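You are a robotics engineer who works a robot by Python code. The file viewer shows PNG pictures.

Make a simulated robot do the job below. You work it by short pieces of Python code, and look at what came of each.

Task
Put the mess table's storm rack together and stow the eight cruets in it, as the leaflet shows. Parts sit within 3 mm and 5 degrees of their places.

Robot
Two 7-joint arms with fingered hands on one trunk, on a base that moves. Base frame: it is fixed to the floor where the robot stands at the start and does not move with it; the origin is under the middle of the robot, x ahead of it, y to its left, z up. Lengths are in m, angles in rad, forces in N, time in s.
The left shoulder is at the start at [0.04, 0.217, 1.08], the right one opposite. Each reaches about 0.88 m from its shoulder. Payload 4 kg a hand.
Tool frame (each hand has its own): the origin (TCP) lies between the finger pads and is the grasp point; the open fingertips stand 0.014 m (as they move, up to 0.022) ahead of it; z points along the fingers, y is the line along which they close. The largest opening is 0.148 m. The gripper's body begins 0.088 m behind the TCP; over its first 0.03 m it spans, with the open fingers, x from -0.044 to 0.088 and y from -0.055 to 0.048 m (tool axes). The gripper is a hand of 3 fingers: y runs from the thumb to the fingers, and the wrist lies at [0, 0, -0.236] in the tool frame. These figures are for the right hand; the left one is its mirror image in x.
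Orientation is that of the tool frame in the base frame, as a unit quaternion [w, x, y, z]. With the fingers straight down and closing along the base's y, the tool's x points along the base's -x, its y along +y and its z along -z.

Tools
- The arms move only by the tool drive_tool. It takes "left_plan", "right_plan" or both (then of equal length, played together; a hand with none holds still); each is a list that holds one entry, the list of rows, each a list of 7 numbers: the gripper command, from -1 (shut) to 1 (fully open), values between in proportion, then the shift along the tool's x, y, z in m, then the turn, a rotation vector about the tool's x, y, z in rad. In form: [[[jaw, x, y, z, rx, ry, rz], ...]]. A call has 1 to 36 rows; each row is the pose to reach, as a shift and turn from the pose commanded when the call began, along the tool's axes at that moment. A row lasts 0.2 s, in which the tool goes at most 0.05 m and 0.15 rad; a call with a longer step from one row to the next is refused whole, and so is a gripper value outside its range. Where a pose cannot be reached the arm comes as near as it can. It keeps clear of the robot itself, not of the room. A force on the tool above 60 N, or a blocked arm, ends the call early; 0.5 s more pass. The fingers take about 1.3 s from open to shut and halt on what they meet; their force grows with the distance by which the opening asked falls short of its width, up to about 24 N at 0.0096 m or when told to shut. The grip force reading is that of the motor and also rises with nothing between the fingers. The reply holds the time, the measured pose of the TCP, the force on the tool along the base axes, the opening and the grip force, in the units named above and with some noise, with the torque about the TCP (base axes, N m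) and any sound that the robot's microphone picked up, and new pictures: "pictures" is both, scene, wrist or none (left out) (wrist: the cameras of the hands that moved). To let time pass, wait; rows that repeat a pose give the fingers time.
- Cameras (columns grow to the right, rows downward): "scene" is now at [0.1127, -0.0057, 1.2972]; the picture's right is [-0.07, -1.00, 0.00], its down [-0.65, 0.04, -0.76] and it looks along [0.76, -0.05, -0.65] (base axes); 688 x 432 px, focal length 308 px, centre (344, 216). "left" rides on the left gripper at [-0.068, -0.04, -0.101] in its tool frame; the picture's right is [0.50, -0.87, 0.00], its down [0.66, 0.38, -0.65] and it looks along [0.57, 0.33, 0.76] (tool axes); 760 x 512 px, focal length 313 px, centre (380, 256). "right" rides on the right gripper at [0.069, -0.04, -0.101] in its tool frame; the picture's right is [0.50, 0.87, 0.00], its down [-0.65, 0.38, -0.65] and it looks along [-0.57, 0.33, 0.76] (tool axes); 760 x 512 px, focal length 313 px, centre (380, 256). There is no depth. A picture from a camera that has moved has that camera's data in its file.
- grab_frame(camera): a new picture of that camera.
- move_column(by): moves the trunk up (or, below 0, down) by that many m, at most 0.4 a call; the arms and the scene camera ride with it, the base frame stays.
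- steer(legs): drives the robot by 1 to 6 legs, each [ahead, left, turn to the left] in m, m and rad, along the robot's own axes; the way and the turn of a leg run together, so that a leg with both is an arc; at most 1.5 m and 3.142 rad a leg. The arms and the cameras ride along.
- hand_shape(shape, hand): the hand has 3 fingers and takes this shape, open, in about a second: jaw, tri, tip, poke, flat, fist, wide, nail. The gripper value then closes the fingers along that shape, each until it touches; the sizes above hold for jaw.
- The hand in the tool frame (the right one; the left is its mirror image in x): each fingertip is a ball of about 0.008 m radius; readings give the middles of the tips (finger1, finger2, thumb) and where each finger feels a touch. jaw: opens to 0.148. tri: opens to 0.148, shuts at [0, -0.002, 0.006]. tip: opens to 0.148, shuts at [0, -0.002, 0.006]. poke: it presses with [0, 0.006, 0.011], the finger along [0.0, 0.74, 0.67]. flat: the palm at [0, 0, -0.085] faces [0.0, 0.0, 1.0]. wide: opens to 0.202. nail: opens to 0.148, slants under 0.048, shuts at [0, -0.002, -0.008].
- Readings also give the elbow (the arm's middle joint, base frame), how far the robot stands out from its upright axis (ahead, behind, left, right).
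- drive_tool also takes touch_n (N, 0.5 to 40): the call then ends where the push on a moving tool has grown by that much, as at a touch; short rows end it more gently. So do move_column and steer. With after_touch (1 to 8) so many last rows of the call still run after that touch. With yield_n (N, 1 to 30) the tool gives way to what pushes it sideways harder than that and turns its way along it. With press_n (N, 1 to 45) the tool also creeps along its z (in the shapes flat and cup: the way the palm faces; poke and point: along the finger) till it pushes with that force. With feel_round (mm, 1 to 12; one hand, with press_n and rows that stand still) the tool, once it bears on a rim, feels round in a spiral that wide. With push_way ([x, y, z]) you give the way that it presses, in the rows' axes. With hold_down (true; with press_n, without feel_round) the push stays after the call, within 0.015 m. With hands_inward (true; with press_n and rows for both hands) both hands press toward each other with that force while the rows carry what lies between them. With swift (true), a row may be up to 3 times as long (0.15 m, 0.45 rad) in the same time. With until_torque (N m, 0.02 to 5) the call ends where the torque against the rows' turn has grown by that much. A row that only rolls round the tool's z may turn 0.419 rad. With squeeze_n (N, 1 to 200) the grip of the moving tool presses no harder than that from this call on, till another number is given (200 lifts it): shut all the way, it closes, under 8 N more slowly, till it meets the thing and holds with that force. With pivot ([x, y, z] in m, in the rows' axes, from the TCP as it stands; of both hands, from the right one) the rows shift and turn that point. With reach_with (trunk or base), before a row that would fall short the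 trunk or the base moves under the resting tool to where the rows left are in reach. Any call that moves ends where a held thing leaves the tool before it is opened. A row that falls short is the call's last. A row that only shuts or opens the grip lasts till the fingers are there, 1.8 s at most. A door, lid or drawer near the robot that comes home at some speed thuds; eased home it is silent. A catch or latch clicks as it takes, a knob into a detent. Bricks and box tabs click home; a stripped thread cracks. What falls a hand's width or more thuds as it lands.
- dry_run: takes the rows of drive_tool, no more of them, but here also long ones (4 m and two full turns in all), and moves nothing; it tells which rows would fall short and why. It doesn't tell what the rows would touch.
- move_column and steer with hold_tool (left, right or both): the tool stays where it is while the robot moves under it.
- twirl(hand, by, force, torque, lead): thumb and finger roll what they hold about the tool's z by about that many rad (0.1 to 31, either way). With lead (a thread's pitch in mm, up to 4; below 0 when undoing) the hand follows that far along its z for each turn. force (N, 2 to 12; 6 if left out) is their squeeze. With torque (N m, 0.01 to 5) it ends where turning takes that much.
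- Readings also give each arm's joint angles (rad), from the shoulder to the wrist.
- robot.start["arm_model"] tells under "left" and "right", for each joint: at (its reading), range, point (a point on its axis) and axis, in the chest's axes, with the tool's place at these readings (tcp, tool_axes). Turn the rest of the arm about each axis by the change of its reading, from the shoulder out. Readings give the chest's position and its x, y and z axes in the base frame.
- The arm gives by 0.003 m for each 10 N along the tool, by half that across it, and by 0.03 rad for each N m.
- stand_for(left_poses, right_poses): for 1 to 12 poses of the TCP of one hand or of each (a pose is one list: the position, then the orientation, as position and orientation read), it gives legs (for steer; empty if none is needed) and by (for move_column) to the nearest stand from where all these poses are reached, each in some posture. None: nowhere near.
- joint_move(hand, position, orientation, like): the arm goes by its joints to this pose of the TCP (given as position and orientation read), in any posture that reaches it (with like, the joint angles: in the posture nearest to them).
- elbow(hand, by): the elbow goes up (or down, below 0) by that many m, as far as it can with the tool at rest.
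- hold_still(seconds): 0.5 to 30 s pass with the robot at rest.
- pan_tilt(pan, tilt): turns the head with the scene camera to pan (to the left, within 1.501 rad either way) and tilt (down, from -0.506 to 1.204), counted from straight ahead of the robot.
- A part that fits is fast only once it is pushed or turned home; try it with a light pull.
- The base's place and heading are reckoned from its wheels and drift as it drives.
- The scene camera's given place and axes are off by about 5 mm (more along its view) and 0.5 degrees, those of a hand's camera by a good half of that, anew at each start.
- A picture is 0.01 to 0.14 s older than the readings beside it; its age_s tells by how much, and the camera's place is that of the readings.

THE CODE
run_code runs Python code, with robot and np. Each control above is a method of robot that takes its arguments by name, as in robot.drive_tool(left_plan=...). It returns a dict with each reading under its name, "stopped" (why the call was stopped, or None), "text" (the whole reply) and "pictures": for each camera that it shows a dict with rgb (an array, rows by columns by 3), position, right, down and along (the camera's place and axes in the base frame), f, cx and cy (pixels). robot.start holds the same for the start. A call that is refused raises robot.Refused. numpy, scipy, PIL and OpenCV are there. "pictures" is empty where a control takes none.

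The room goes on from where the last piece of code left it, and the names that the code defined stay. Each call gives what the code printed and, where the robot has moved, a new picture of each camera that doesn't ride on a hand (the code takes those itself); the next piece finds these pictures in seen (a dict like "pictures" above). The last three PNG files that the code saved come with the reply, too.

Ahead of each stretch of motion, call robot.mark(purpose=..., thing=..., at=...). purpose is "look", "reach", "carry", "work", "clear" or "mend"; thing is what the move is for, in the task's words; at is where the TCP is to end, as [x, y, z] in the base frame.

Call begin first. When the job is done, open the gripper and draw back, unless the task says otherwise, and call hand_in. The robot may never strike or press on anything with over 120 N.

Request:
begin()

```text
The code runs in /workdir/runs/start0.
time: 0.0
left_position: [0.4597, 0.2475, 1.0976]
left_orientation: [-0.001, -0.001, 1.0, -0.001]
left_ft_force: [0.0, 0.1, 0.3]
left_ft_torque: [-0.02, 0.03, -0.03]
left_grip_width: 0.148
left_gripper_force: 0.1
left_shape: jaw
left_fingertips: [[-0.0713, 0.0409, 0.006], [0.0705, 0.0413, 0.0064], [-0.0003, -0.0821, 0.0057]]
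left_joint angles: [2.182, 0.749, -1.663, 1.639, -1.977, 2.358, -1.513]
left_elbow: [0.275, 0.4413, 1.2424]
right_position: [0.4106, -0.1893, 1.0951]
right_orientation: [0.0, 0.0, 1.0, 0.0]
right_ft_force: [-0.6, 0.2, 0.7]
right_ft_torque: [0.02, 0.02, -0.02]
right_grip_width: 0.148
right_gripper_force: 0.0
right_shape: jaw
right_fingertips: [[0.0709, 0.0401, 0.006], [-0.0713, 0.0405, 0.0061], [-0.0001, -0.0816, 0.0058]]
right_joint angles: [2.063, 0.689, -1.401, 1.827, -2.018, 2.47, 1.871]
right_elbow: [0.3054, -0.4267, 1.2276]
trunk travel left (down, up): [-0.25, 0.256]
robot x, y, heading: [-0.0017, 0.0012, -0.003]
stands out: [0.554, 0.276, 0.514, 0.495]
chest position: [0.0041, -0.0012, 1.0789]
chest axes: [[1.0, 0.0, -0.0042], [0.0, 1.0, -0.0002], [0.0042, 0.0002, 1.0]]
head pan, tilt: [-0.068, 0.705]
at 0 s; pictures: scene
```

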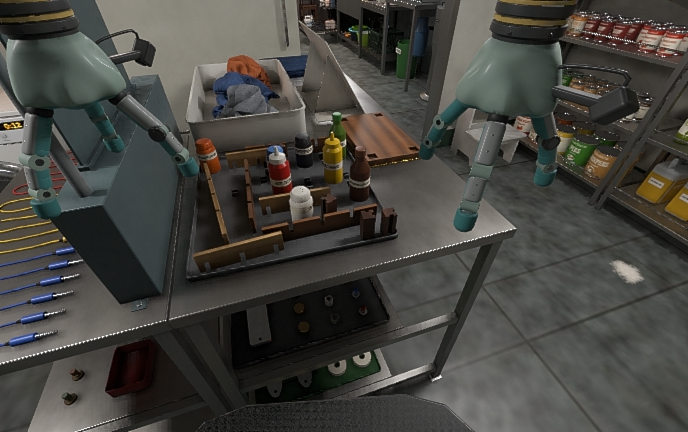

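```python
from PIL import Image
import os, json
print(robot.start.keys())
print(robot.start['arm_model'])
def save(p, name, scale=1, crop=None):
    im = Image.fromarray(p['rgb'])
    if crop: im = im.crop(crop)
    if scale!=1: im = im.resize((int(im.width*scale), int(im.height*scale)), Image.LANCZOS)
    im.save(name)
P={}
for c in ['scene','left','right']:
    r = robot.grab_frame(camera=c)
    p = r['pictures'][c]
    P[c]=p
    print(c, {k:v for k,v in p.items() if k!='rgb'})
save(P['scene'],'s.png',4,(160,20,460,300))
save(P['left'],'l.png',1.5)
save(P['right'],'r.png',1.5)
```

```text
dict_keys(['stopped', 'text', 'time', 'left_position', 'left_orientation', 'left_ft_force', 'left_ft_torque', 'left_grip_width', 'left_gripper_force', 'left_shape', 'left_fingertips', 'left_joint angles', 'left_elbow', 'right_position', 'right_orientation', 'right_ft_force', 'right_ft_torque', 'right_grip_width', 'right_gripper_force', 'right_shape', 'right_fingertips', 'right_joint angles', 'right_elbow', 'trunk travel left (down, up)', 'robot x, y, heading', 'stands out', 'chest position', 'chest axes', 'head pan, tilt', 'pictures', 'arm_model'])
{'left': {'at': [2.18149, 0.74962, -1.66382, 1.63834, -1.97711, 2.35881, -1.5132], 'range': [[-1.15192, 2.96706], [-0.40143, 2.56563], [-2.56563, 2.56563], [0.03491, 2.51327], [-2.86234, 2.86234], [-2.86234, 2.86234], [-3.00197, 3.00197]], 'point': [[0.0354, 0.1462, 0.001], [0.0354, 0.2164, 0.001], [0.1009, 0.291, 0.0473], [0.272, 0.4433, 0.1648], [0.3415, 0.3935, 0.2035], [0.4484, 0.2475, 0.2576], [0.4488, 0.2474, 0.2026]], 'axis': [[0.0, -1.0, -0.0002], [-0.5769, -0.0001, 0.8168], [-0.5979, -0.6813, -0.4224], [0.5227, 0.0682, -0.8498], [-0.566, 0.7732, -0.2861], [0.0451, 0.8649, 0.4999], [-0.0073, 0.0007, 1.0]], 'slides': [False, False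, False, False, False, False, False], 'tcp': [0.4502, 0.2473, 0.0219], 'tool_axes': [[-1.0, -0.0013, -0.0073], [-0.0013, 1.0, -0.0007], [0.0073, -0.0007, -1.0]]}, 'right': {'at': [2.06228, 0.68888, -1.40115, 1.82684, -2.0183, 2.46982, 1.87117], 'range': [[-1.15192, 2.96706], [-0.40143, 2.56563], [-2.56563, 2.56563], [0.03491, 2.51327], [-2.86234, 2.86234], [-2.86234, 2.86234], [-3.00197, 3.00197]], 'point': [[0.0354, -0.1466, 0.001], [0.0354, -0.2167, 0.0009], [0.1098, -0.2864, 0.0412], [0.2976, -0.4261, 0.1484], [0.3461, -0.3591, 0.1927], [0.3997, -0.1896, 0.2567], [0.4001, -0.1896, 0.2017]], 'axis': [[0.0, -1.0, -0.0002], [0.4757, 0.0002, -0.8796], [0.679, -0.6358, 0.3671], [-0.5633, -0.1305, 0.8159], [0.2836, 0.897, 0.3392], [-0.2529, 0.8273, -0.5016], [0.0072, 0.0005, -1.0]], 'slides': [False, False, False, False, False, False, False], 'tcp': [0.4014, -0.1895, 0.0211], 'tool_axes': [[-1.0, -0.0003, -0.0072], [-0.0003, 1.0, 0.0004], [0.0072, 0.0005, -1.0]]}}
scene {'position': array([ 0.1127, -0.0057,  1.2972]), 'right': array([-6.820e-02, -9.977e-01,  5.000e-04]), 'down': array([-0.6496,  0.044 , -0.759 ]), 'along': array([ 0.7572, -0.052 , -0.6511]), 'f': 308.4, 'cx': 344.0, 'cy': 216.0, 'age_s': 0.043}
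left {'position': array([0.5284, 0.2082, 1.1981]), 'right': array([-0.4982, -0.8671,  0.002 ]), 'down': array([-0.6552,  0.378 ,  0.6541]), 'along': array([-0.5678,  0.3245, -0.7564]), 'f': 313.1, 'cx': 380.0, 'cy': 256.0, 'age_s': 0.02}
right {'position': array([ 0.343 , -0.229 ,  1.1977]), 'right': array([-0.5002,  0.866 ,  0.0014]), 'down': array([0.656 , 0.3779, 0.6534]), 'along': array([ 0.5652,  0.3277, -0.757 ]), 'f': 313.1, 'cx': 380.0, 'cy': 256.0, 'age_s': 0.042}
at 0 s; pictures: s.png, l.png, r.png
```

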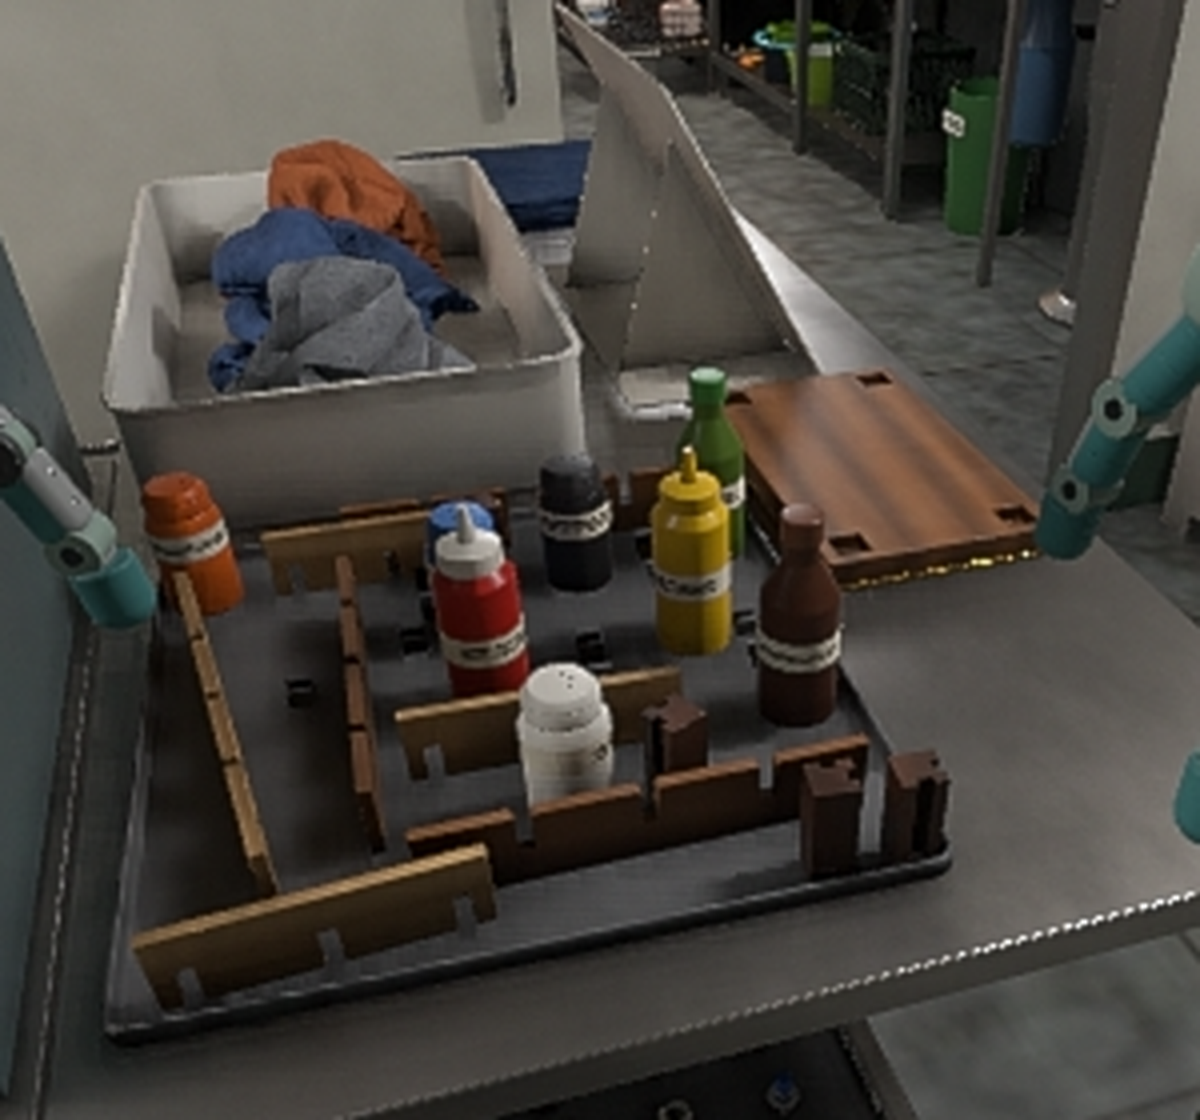

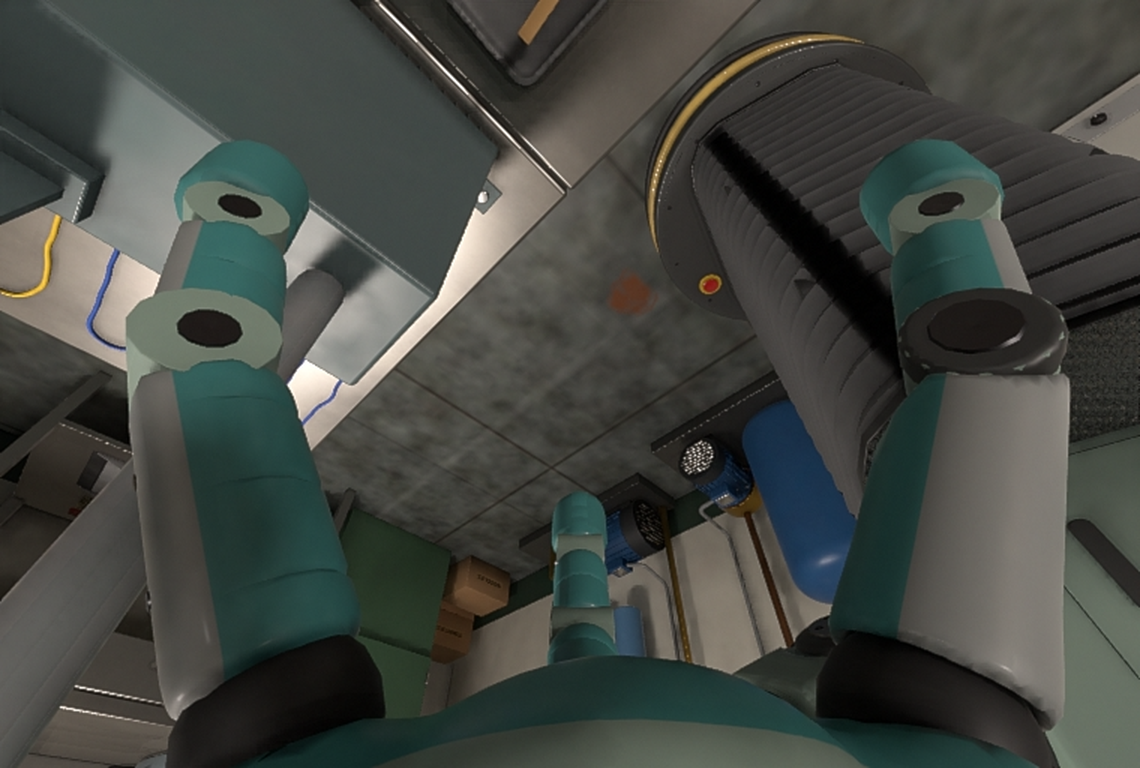

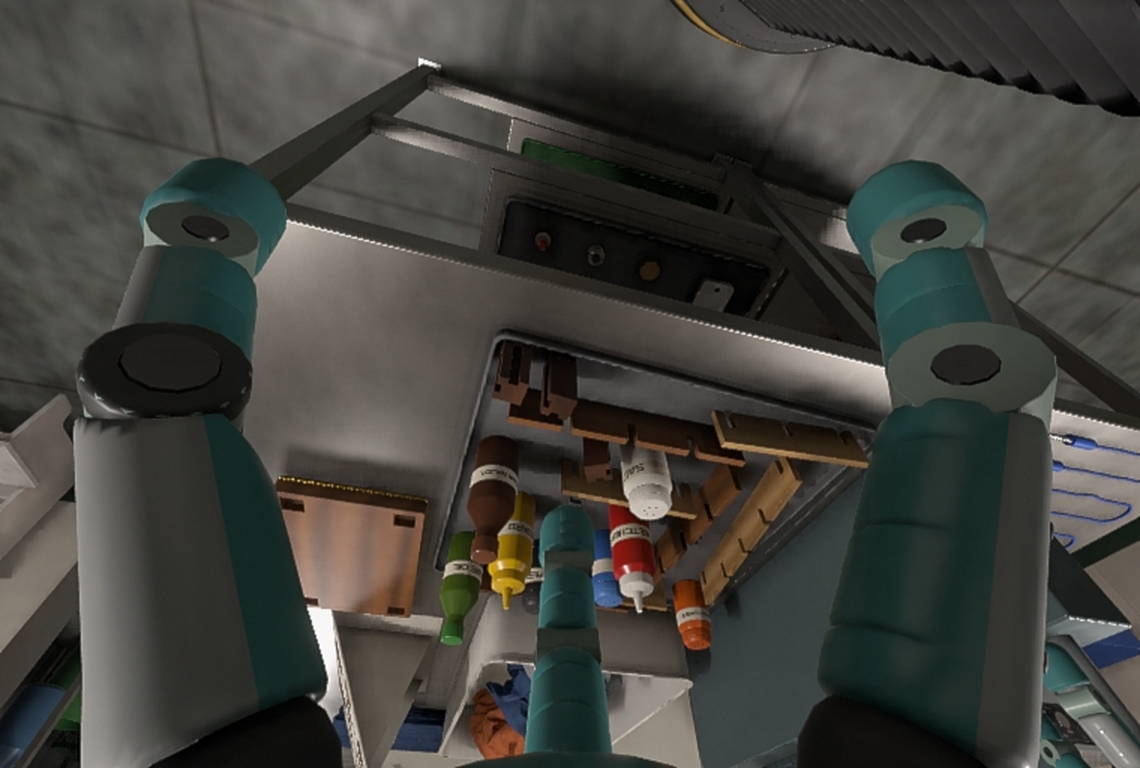

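```python
def ray(p,u,v):
    d = p['along'] + (u-p['cx'])/p['f']*p['right'] + (v-p['cy'])/p['f']*p['down']
    return np.array(p['position']), d/np.linalg.norm(d)
def onz(p,u,v,z):
    o,d = ray(p,u,v); t=(z-o[2])/d[2]; return o+t*d
def tri(*obs):
    A=np.zeros((3,3)); b=np.zeros(3); rs=[]
    for p,u,v in obs:
        o,d=ray(p,u,v); M=np.eye(3)-np.outer(d,d); A+=M; b+=M@o; rs.append((o,M))
    x=np.linalg.solve(A,b)
    return x, [round(float(np.linalg.norm(M@(x-o))),4) for o,M in rs]
def proj(p,X):
    d=np.array(X)-p['position']; z=d@p['along']
    return np.array([p['cx']+p['f']*(d@p['right'])/z, p['cy']+p['f']*(d@p['down'])/z])
np.set_printoptions(precision=4,suppress=True)
S=P['scene'];R=P['right']
def s4(x,y): return (S,160+x/4,20+y/4)
def r15(x,y): return (R,x/1.5,y/1.5)
print('tray corner', tri(s4(950,860),r15(500,333)))
print('base near right top', tri(s4(1040,525),r15(277,483)))
print('base near left top', tri(s4(838,562),r15(427,505)))
print('base far left hole', tri(s4(735,398),r15(396,611)))
print('ketchup tip', tri(s4(463,507),r15(640,612)))
print('mustard tip', tri(s4(688,449),r15(506,609)))
print('green top', tri(s4(708,372),r15(452,640)))
print('salt top', tri(s4(562,680),r15(650,508)))
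for n,(u,v) in dict(corner=(516,229),front=(168,320),backr=(345,75)).items():
    for z in (0.8,0.85,0.9):
        print(n,z,onz(S,u,v,z))
```

```text
tray corner (array([ 0.6015, -0.158 ,  0.817 ]), [0.0027, 0.0027])
base near right top (array([ 0.9898, -0.3133,  0.8041]), [0.0012, 0.0012])
base near left top (array([ 0.8785, -0.1315,  0.8427]), [0.0007, 0.0007])
base far left hole (array([ 1.1859, -0.0785,  0.842 ]), [0.0064, 0.0064])
ketchup tip (array([0.7652, 0.1069, 0.9619]), [0.0056, 0.0056])
mustard tip (array([ 0.8348, -0.0251,  0.9606]), [0.006, 0.006])
green top (array([ 0.9542, -0.0439,  0.959 ]), [0.0045, 0.0045])
salt top (array([0.6604, 0.0514, 0.9096]), [0.0032, 0.0032])
corner 0.8 [ 0.6164 -0.4474  0.8   ]
corner 0.85 [ 0.5658 -0.403   0.85  ]
corner 0.9 [ 0.5151 -0.3586  0.9   ]
front 0.8 [0.4289 0.2859 0.8   ]
front 0.85 [0.3971 0.2566 0.85  ]
front 0.9 [0.3653 0.2273 0.9   ]
backr 0.8 [ 1.836  -0.1289  0.8   ]
backr 0.85 [ 1.6627 -0.1165  0.85  ]
backr 0.9 [ 1.4894 -0.1041  0.9   ]
at 0 s; pictures: none, as the robot has not moved
```

```python
for n,(u,v) in dict(stool=(470,168),stool2=(500,166),shelf=(597,207),shelf2=(688,245),leg=(436,380),door=(420,125),stain=(627,270)).items():
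    print(n,onz(S,u,v,0))
robot.mark(purpose='look',thing='floor to the right of the table',at=[0.4106,-0.1893,1.0951])
r=robot.pan_tilt(pan=-1.0,tilt=0.8)
S1=r['pictures']['scene']
print(r['text'])
```

```text
stool [ 2.1347 -1.1415  0.    ]
stool2 [ 2.1478 -1.3914  0.    ]
shelf [ 1.5991 -1.8049  0.    ]
shelf2 [ 1.2268 -2.0914  0.    ]
leg [ 0.5942 -0.407   0.    ]
door [ 2.9442 -0.95    0.    ]
stain [ 1.0744 -1.5948  0.    ]
time: 1.6
left_position: [0.46, 0.2477, 1.0974]
left_orientation: [-0.001, -0.001, 1.0, -0.001]
left_ft_force: [0.1, -0.5, -0.8]
left_ft_torque: [0.02, -0.03, 0.01]
left_grip_width: 0.148
left_gripper_force: 0.1
left_shape: jaw
left_fingertips: [[-0.0713, 0.0409, 0.006], [0.0705, 0.0413, 0.0064], [-0.0003, -0.0821, 0.0057]]
left_joint angles: [2.182, 0.749, -1.665, 1.637, -1.977, 2.36, -1.515]
left_elbow: [0.275, 0.4413, 1.2424]
right_position: [0.4109, -0.1892, 1.0949]
right_orientation: [0.0, 0.0, 1.0, 0.0]
right_ft_force: [0.6, -0.2, 0.1]
right_ft_torque: [0.02, 0.0, -0.01]
right_grip_width: 0.148
right_gripper_force: 0.1
right_shape: jaw
right_fingertips: [[0.0709, 0.0401, 0.006], [-0.0713, 0.0405, 0.0061], [-0.0001, -0.0816, 0.0058]]
right_joint angles: [2.063, 0.688, -1.401, 1.826, -2.018, 2.47, 1.871]
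right_elbow: [0.3054, -0.4267, 1.2276]
trunk travel left (down, up): [-0.25, 0.256]
robot x, y, heading: [-0.0017, 0.0012, -0.003]
stands out: [0.555, 0.276, 0.514, 0.495]
chest position: [0.0041, -0.0013, 1.0789]
chest axes: [[1.0, 0.0, -0.0042], [0.0, 1.0, -0.0001], [0.0042, 0.0001, 1.0]]
head pan, tilt: [-0.998, 0.798]
at 2 s; pictures: scene
```

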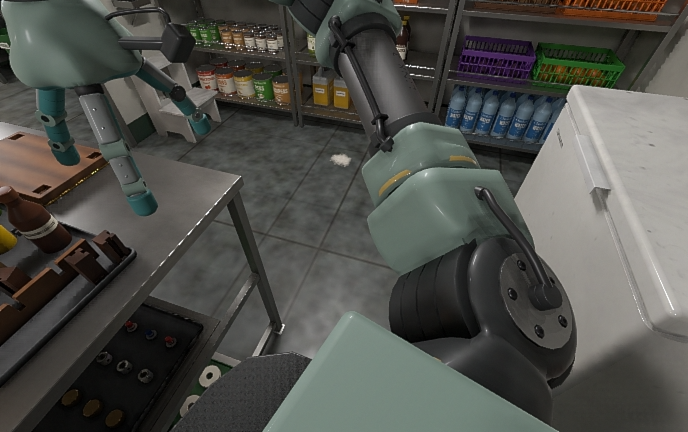

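```python
print({k:v for k,v in S1.items() if k!='rgb'})
for n,(u,v) in dict(shelf=(300,127),shelf2=(440,150),shelf3=(530,160),leg=(280,331),stool=(190,143),stool2=(222,125),frz=(545,405),frz2=(505,215),stain=(341,159)).items():
    print(n,onz(S1,u,v,0))
for n,(u,v) in dict(c1=(570,88),c2=(655,328),c3=(688,335),tab=(241,177)).items():
    for z in (0.81,0.85,0.9): print(n,z,onz(S1,u,v,z))
save(S1,'s.png',2)
```

```text
{'position': array([ 0.0704, -0.0698,  1.2894]), 'right': array([-0.841 , -0.541 ,  0.0036]), 'down': array([-0.3905,  0.6023, -0.6963]), 'along': array([ 0.3745, -0.587 , -0.7178]), 'f': 308.4, 'cx': 344.0, 'cy': 216.0, 'age_s': 0.028}
shelf [ 1.5836 -1.7736  0.    ]
shelf2 [ 0.5162 -2.0784  0.    ]
shelf3 [-0.0649 -2.3078  0.    ]
leg [ 0.6022 -0.3995  0.    ]
stool [ 2.1317 -1.1376  0.    ]
stool2 [ 2.1344 -1.4519  0.    ]
frz [-0.3958 -0.7138  0.    ]
frz2 [-0.0439 -1.6442  0.    ]
stain [ 1.0659 -1.5866  0.    ]
c1 0.81 [-0.0193 -1.4573  0.81  ]
c1 0.85 [-0.0118 -1.3415  0.85  ]
c1 0.9 [-0.0024 -1.1968  0.9   ]
c2 0.81 [-0.2347 -0.5228  0.81  ]
c2 0.85 [-0.2092 -0.485   0.85  ]
c2 0.9 [-0.1774 -0.4378  0.9   ]
c3 0.81 [-0.2781 -0.5373  0.81  ]
c3 0.85 [-0.249  -0.4983  0.85  ]
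c3 0.9 [-0.2127 -0.4495  0.9   ]
tab 0.81 [ 0.6059 -0.4364  0.81  ]
tab 0.85 [ 0.5612 -0.4058  0.85  ]
tab 0.9 [ 0.5054 -0.3676  0.9   ]
at 2 s; pictures: s.png
```

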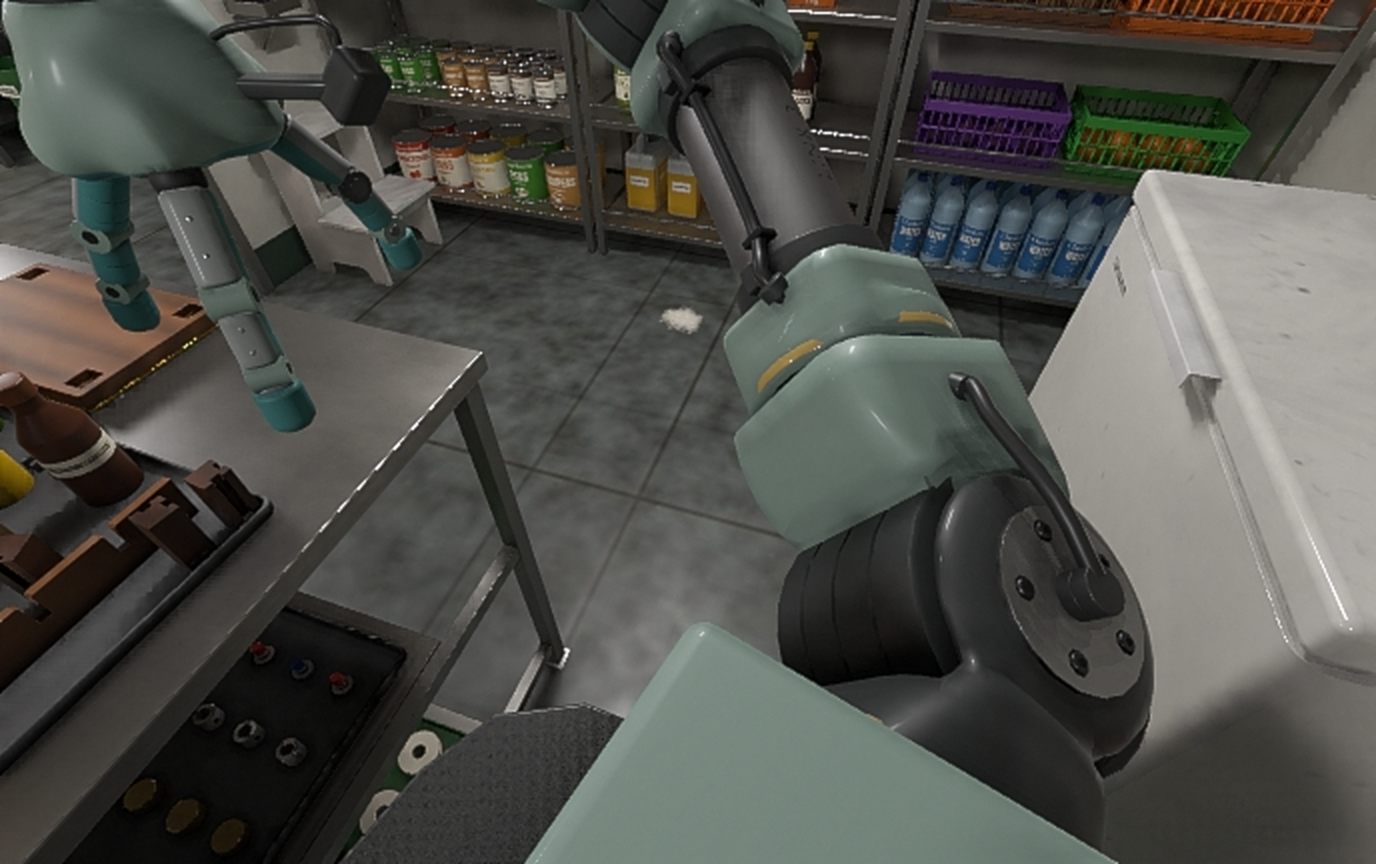

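```python
c0=onz(S,516,229,0.81); c1=onz(S,168,320,0.81); c2=onz(S,345,75,0.81)
print(c0,c1,c2, np.degrees(np.arctan2(*(c1-c0)[[1,0]]))-90, np.degrees(np.arctan2(*(c2-c0)[[1,0]])))
yawT=np.radians(14.6); es=np.array([np.cos(yawT),np.sin(yawT),0]); en=np.array([-np.sin(yawT),np.cos(yawT),0]); O=np.array([0.607,-0.44,0])
def toT(p): p=np.array(p)-O; return np.array([p@es,p@en,p[2]])
def onplane(p,u,v,p0,n):
    o,d=ray(p,u,v); t=((p0-o)@n)/(d@n); return o+t*d
b=onz(S,363.75,112.5,0.815); print('leaflet bottom near',toT(b))
t=onplane(S,327.5,43.75,b,es); print('top near',toT(t))
print('top far',toT(onz(S,299,21,t[2])))
for n,(x,y) in dict(bin1=(575,345),bin2=(107,403)).items():
    print(n,[toT(onz(*s4(x,y),z)) for z in (0.95,0.98)])
print('bin', toT(tri(s4(575,345),r15(490,660))[0]), toT(tri(s4(107,403),r15(690,683))[0]))
for n,(x,y) in dict(t1=(950,860),t2=(110,1035),b1=(1040,550),b2=(838,585)).items():
    print(n,toT(onz(*s4(x,y),0.812)))
print('box', toT(onz(S,122,303,0.81)), toT(onz(S,158,296,0.81)))
print(toT([0,0,0]),toT([-0.21,-0.49,0]),toT([-0.01,-1.34,0]),toT([1.58,-1.77,0]),toT([2.13,-1.14,0]))
```

```text
[ 0.6063 -0.4385  0.81  ] [0.4226 0.2801 0.81  ] [ 1.8014 -0.1264  0.81  ] 14.343307599084142 14.635278841020746
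leaflet bottom near [0.7341 0.0933 0.815 ]
top near [0.7341 0.2331 1.0655]
top far [1.1957 0.2293 1.0655]
bin1 [array([0.5248, 0.371 , 0.95  ]), array([0.4476, 0.386 , 0.98  ])]
bin2 [array([0.524 , 0.6936, 0.95  ]), array([0.4469, 0.6808, 0.98  ])]
bin [0.574  0.3612 0.9331] [0.6102 0.7068 0.9223]
t1 [0.0668 0.2716 0.812 ]
t2 [0.0858 0.7147 0.812 ]
b1 [0.3571 0.053  0.812 ]
b2 [0.359 0.221 0.812]
box [0.0668 0.8261 0.81  ] [0.0624 0.7656 0.81  ]
[-0.4765  0.5788  0.    ] [-0.8032  0.1576  0.    ] [-0.8239 -0.7154  0.    ] [ 0.6063 -1.5323  0.    ] [ 1.2974 -1.0613  0.    ]
at 2 s; pictures: none, as the robot has not moved
```

```python
def twist(p_from, p_to):
    x0,y0,h0=p_from; x1,y1,h1=p_to
    dx,dy=x1-x0,y1-y0; a=np.cos(h0)*dx+np.sin(h0)*dy; l=-np.sin(h0)*dx+np.cos(h0)*dy
    th=(h1-h0+np.pi)%(2*np.pi)-np.pi
    if abs(th)<1e-4: return [float(a),float(l),0.0]
    V=np.array([[np.sin(th),-(1-np.cos(th))],[1-np.cos(th),np.sin(th)]])/th
    u=np.linalg.solve(V,[a,l]); return [float(u[0]),float(u[1]),float(th)]
def fromT(s,n,z=0): return O+s*es+n*en+np.array([0,0,z])
def standT(s,n,h): p=fromT(s,n); return [p[0],p[1],h+yawT]
w=[list(r['robot x, y, heading']),standT(-0.41,0,0),standT(0,-0.41,np.pi/2),standT(0.93,-0.37,np.pi/2)]
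legs=[twist(a,b) for a,b in zip(w,w[1:])]
print(legs)
robot.mark(purpose='look',thing='leaflet',at=list(fromT(1.12,0.04,1.095)))
robot.pan_tilt(pan=0.0,tilt=0.72)
r=robot.steer(legs=legs)
print(r['text']); print(w[-1])
S2=r['pictures']['scene']
R2=robot.grab_frame(camera='right')['pictures']['right']
save(S2,'s.png',3,(150,90,560,340)); save(R2,'r.png',2)
```

```text
[[0.14227266794660462, -0.5684253618092414, 0.25781807079117236], [2.1142640177136978e-16, -0.6440264939859076, 1.5707963267948966], [0.03999999999999984, -0.9300000000000002, 0.0]]
time: 15.1
left_position: [1.266, -0.201, 1.0962]
left_orientation: [0.0, 0.791, -0.612, 0.001]
left_ft_force: [0.0, -0.4, -0.6]
left_ft_torque: [-0.06, -0.01, 0.02]
left_grip_width: 0.148
left_gripper_force: 0.0
left_shape: jaw
left_fingertips: [[-0.0713, 0.0409, 0.006], [0.0705, 0.0413, 0.0064], [-0.0003, -0.0821, 0.0057]]
left_joint angles: [2.182, 0.749, -1.665, 1.637, -1.977, 2.36, -1.513]
left_elbow: [1.1231, -0.4255, 1.2447]
right_position: [1.701, -0.1392, 1.0965]
right_orientation: [0.0, 0.79, -0.612, 0.001]
right_ft_force: [-1.1, 0.9, 0.3]
right_ft_torque: [-0.02, 0.01, 0.0]
right_grip_width: 0.148
right_gripper_force: 0.0
right_shape: jaw
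right_fingertips: [[0.0709, 0.0401, 0.006], [-0.0713, 0.0405, 0.0061], [-0.0001, -0.0816, 0.0058]]
right_joint angles: [2.063, 0.689, -1.401, 1.826, -2.018, 2.47, 1.871]
right_elbow: [1.9574, -0.1801, 1.2266]
trunk travel left (down, up): [-0.25, 0.256]
robot x, y, heading: [1.6196, -0.5863, 1.826]
stands out: [0.554, 0.276, 0.515, 0.494]
chest position: [1.6196, -0.5782, 1.0794]
chest axes: [[-0.2506, 0.9681, -0.0041], [-0.9681, -0.2506, -0.001], [-0.002, 0.0038, 1.0]]
head pan, tilt: [-0.002, 0.719]
cut short: leg 2
[np.float64(1.6002351910981854), np.float64(-0.5636278899122337), np.float64(1.8256143975860688)]
at 15 s; pictures: scene, s.png, r.png
```

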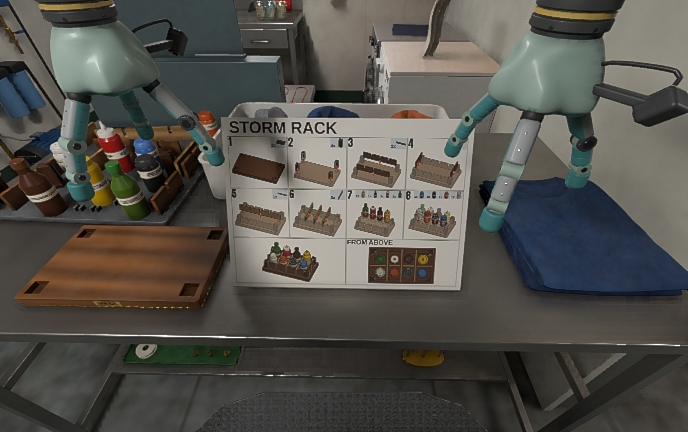

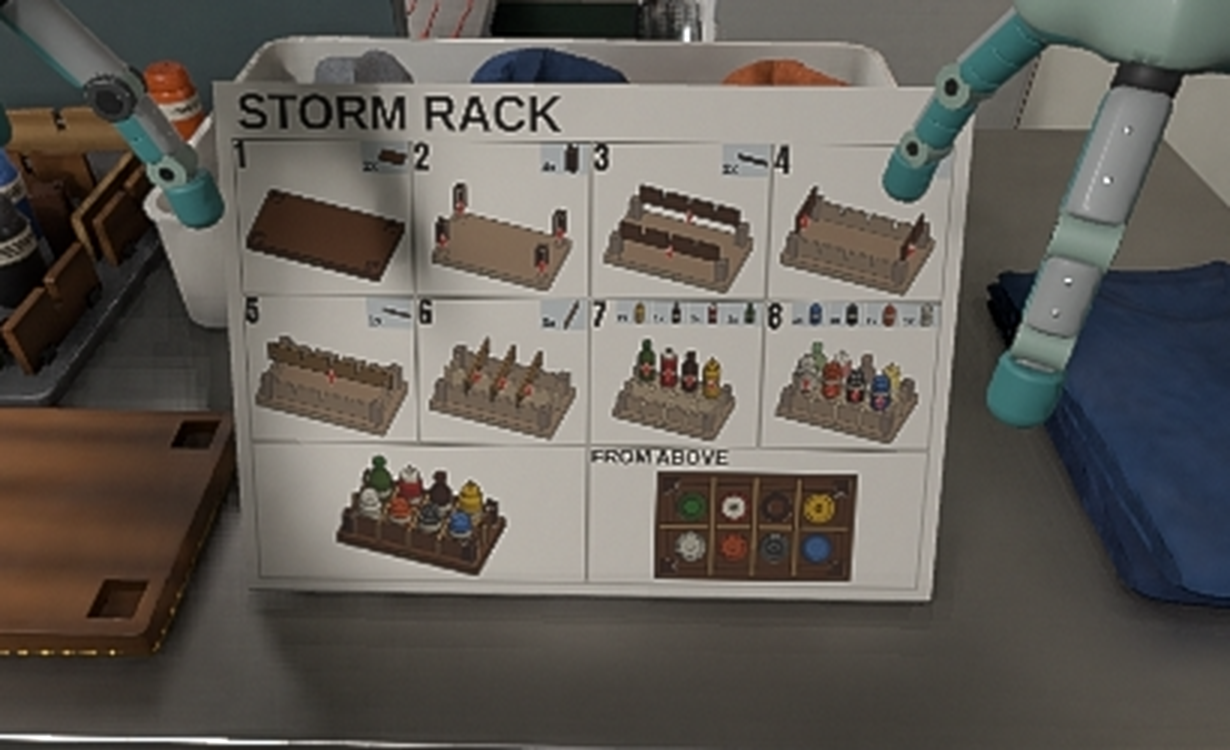

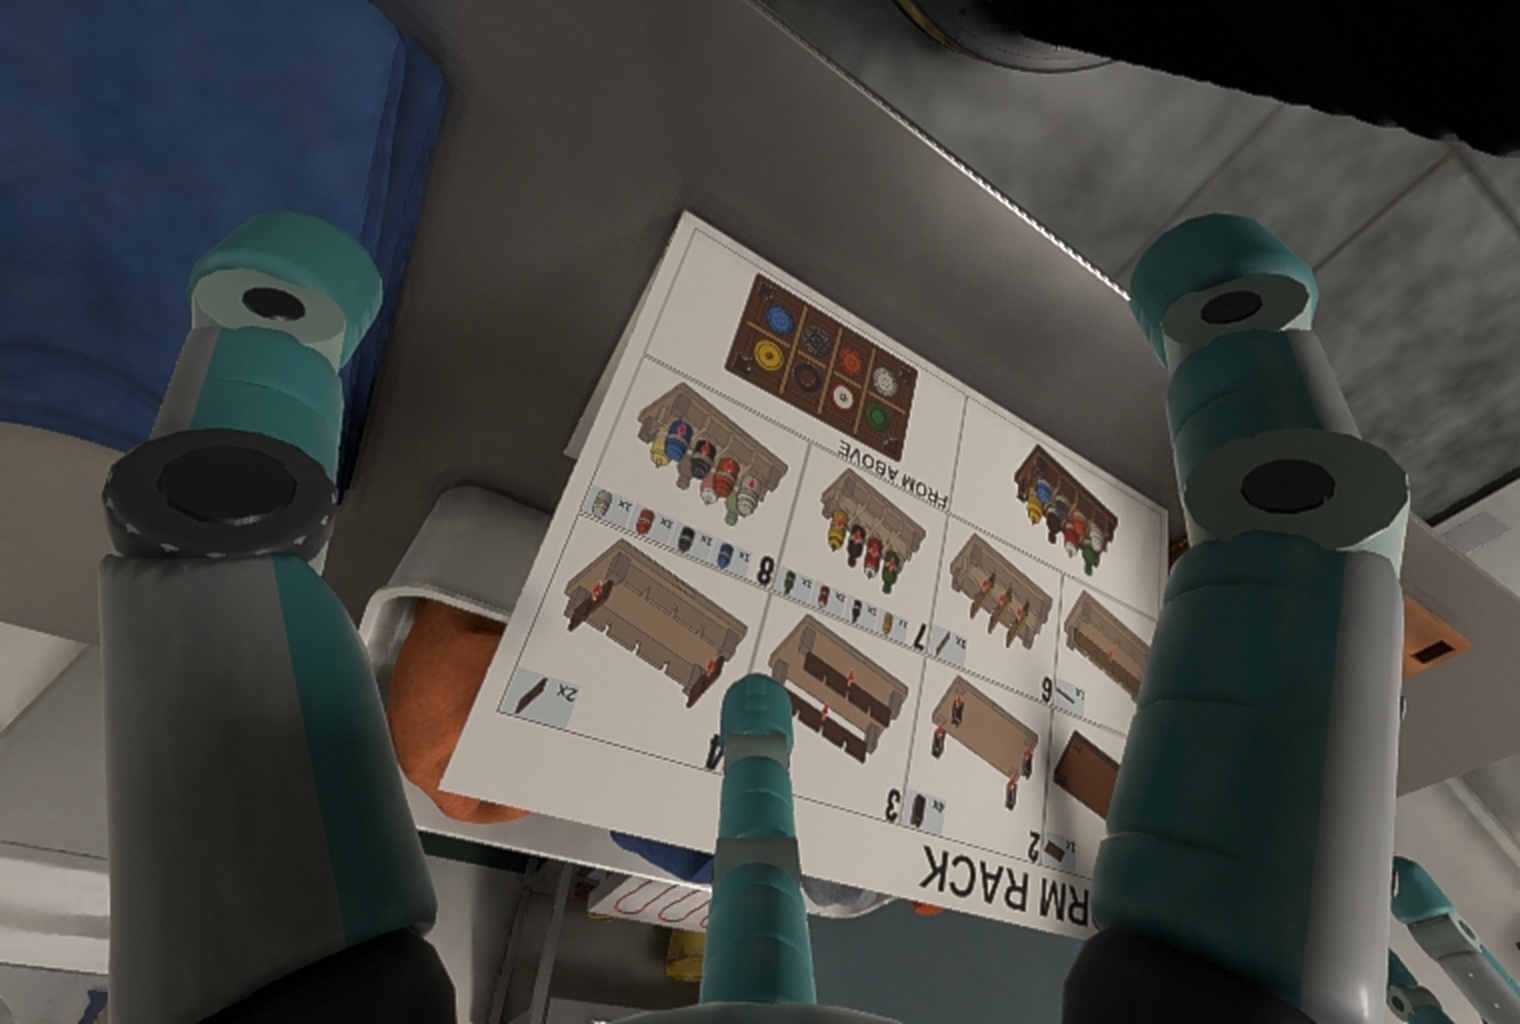

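```python
import cv2
def grab(c,n=1):
    ps=[robot.grab_frame(camera=c)['pictures'][c] for _ in range(n)]
    p=dict(ps[-1]); p['rgb']=np.clip(np.mean([q['rgb'].astype(np.float32) for q in ps],0)+.5,0,255).astype(np.uint8)
    for k in ('position','right','down','along'): p[k]=np.mean([q[k] for q in ps],0)
    return p
S2=grab('scene',6); R2=grab('right',6); L2=grab('left',4)
def gam(a,g=0.7): return (255*(a/255.)**g).astype(np.uint8)
W,H=1800,1200
src=np.float32([[222,118],[474,119],[461,290],[233,286]])
Hm=cv2.getPerspectiveTransform(src,np.float32([[0,0],[W,0],[W,H],[0,H]]))
Image.fromarray(gam(cv2.warpPerspective(S2['rgb'],Hm,(W,H),flags=cv2.INTER_CUBIC))).save('a.png')
# right camera: corners
src=np.float32([[440,791],[685,211],[1168,508],[1052,708]])/2
dst=np.float32([[W,0],[W,H],[0,H],[0.255*W,0.435*H]])
Hm=cv2.getPerspectiveTransform(src,dst)
Image.fromarray(gam(cv2.warpPerspective(R2['rgb'],Hm,(W,H),flags=cv2.INTER_CUBIC))).save('b.png')
save(L2,'c.png',2)
```

```text
at 15 s; pictures: a.png, b.png, c.png
```

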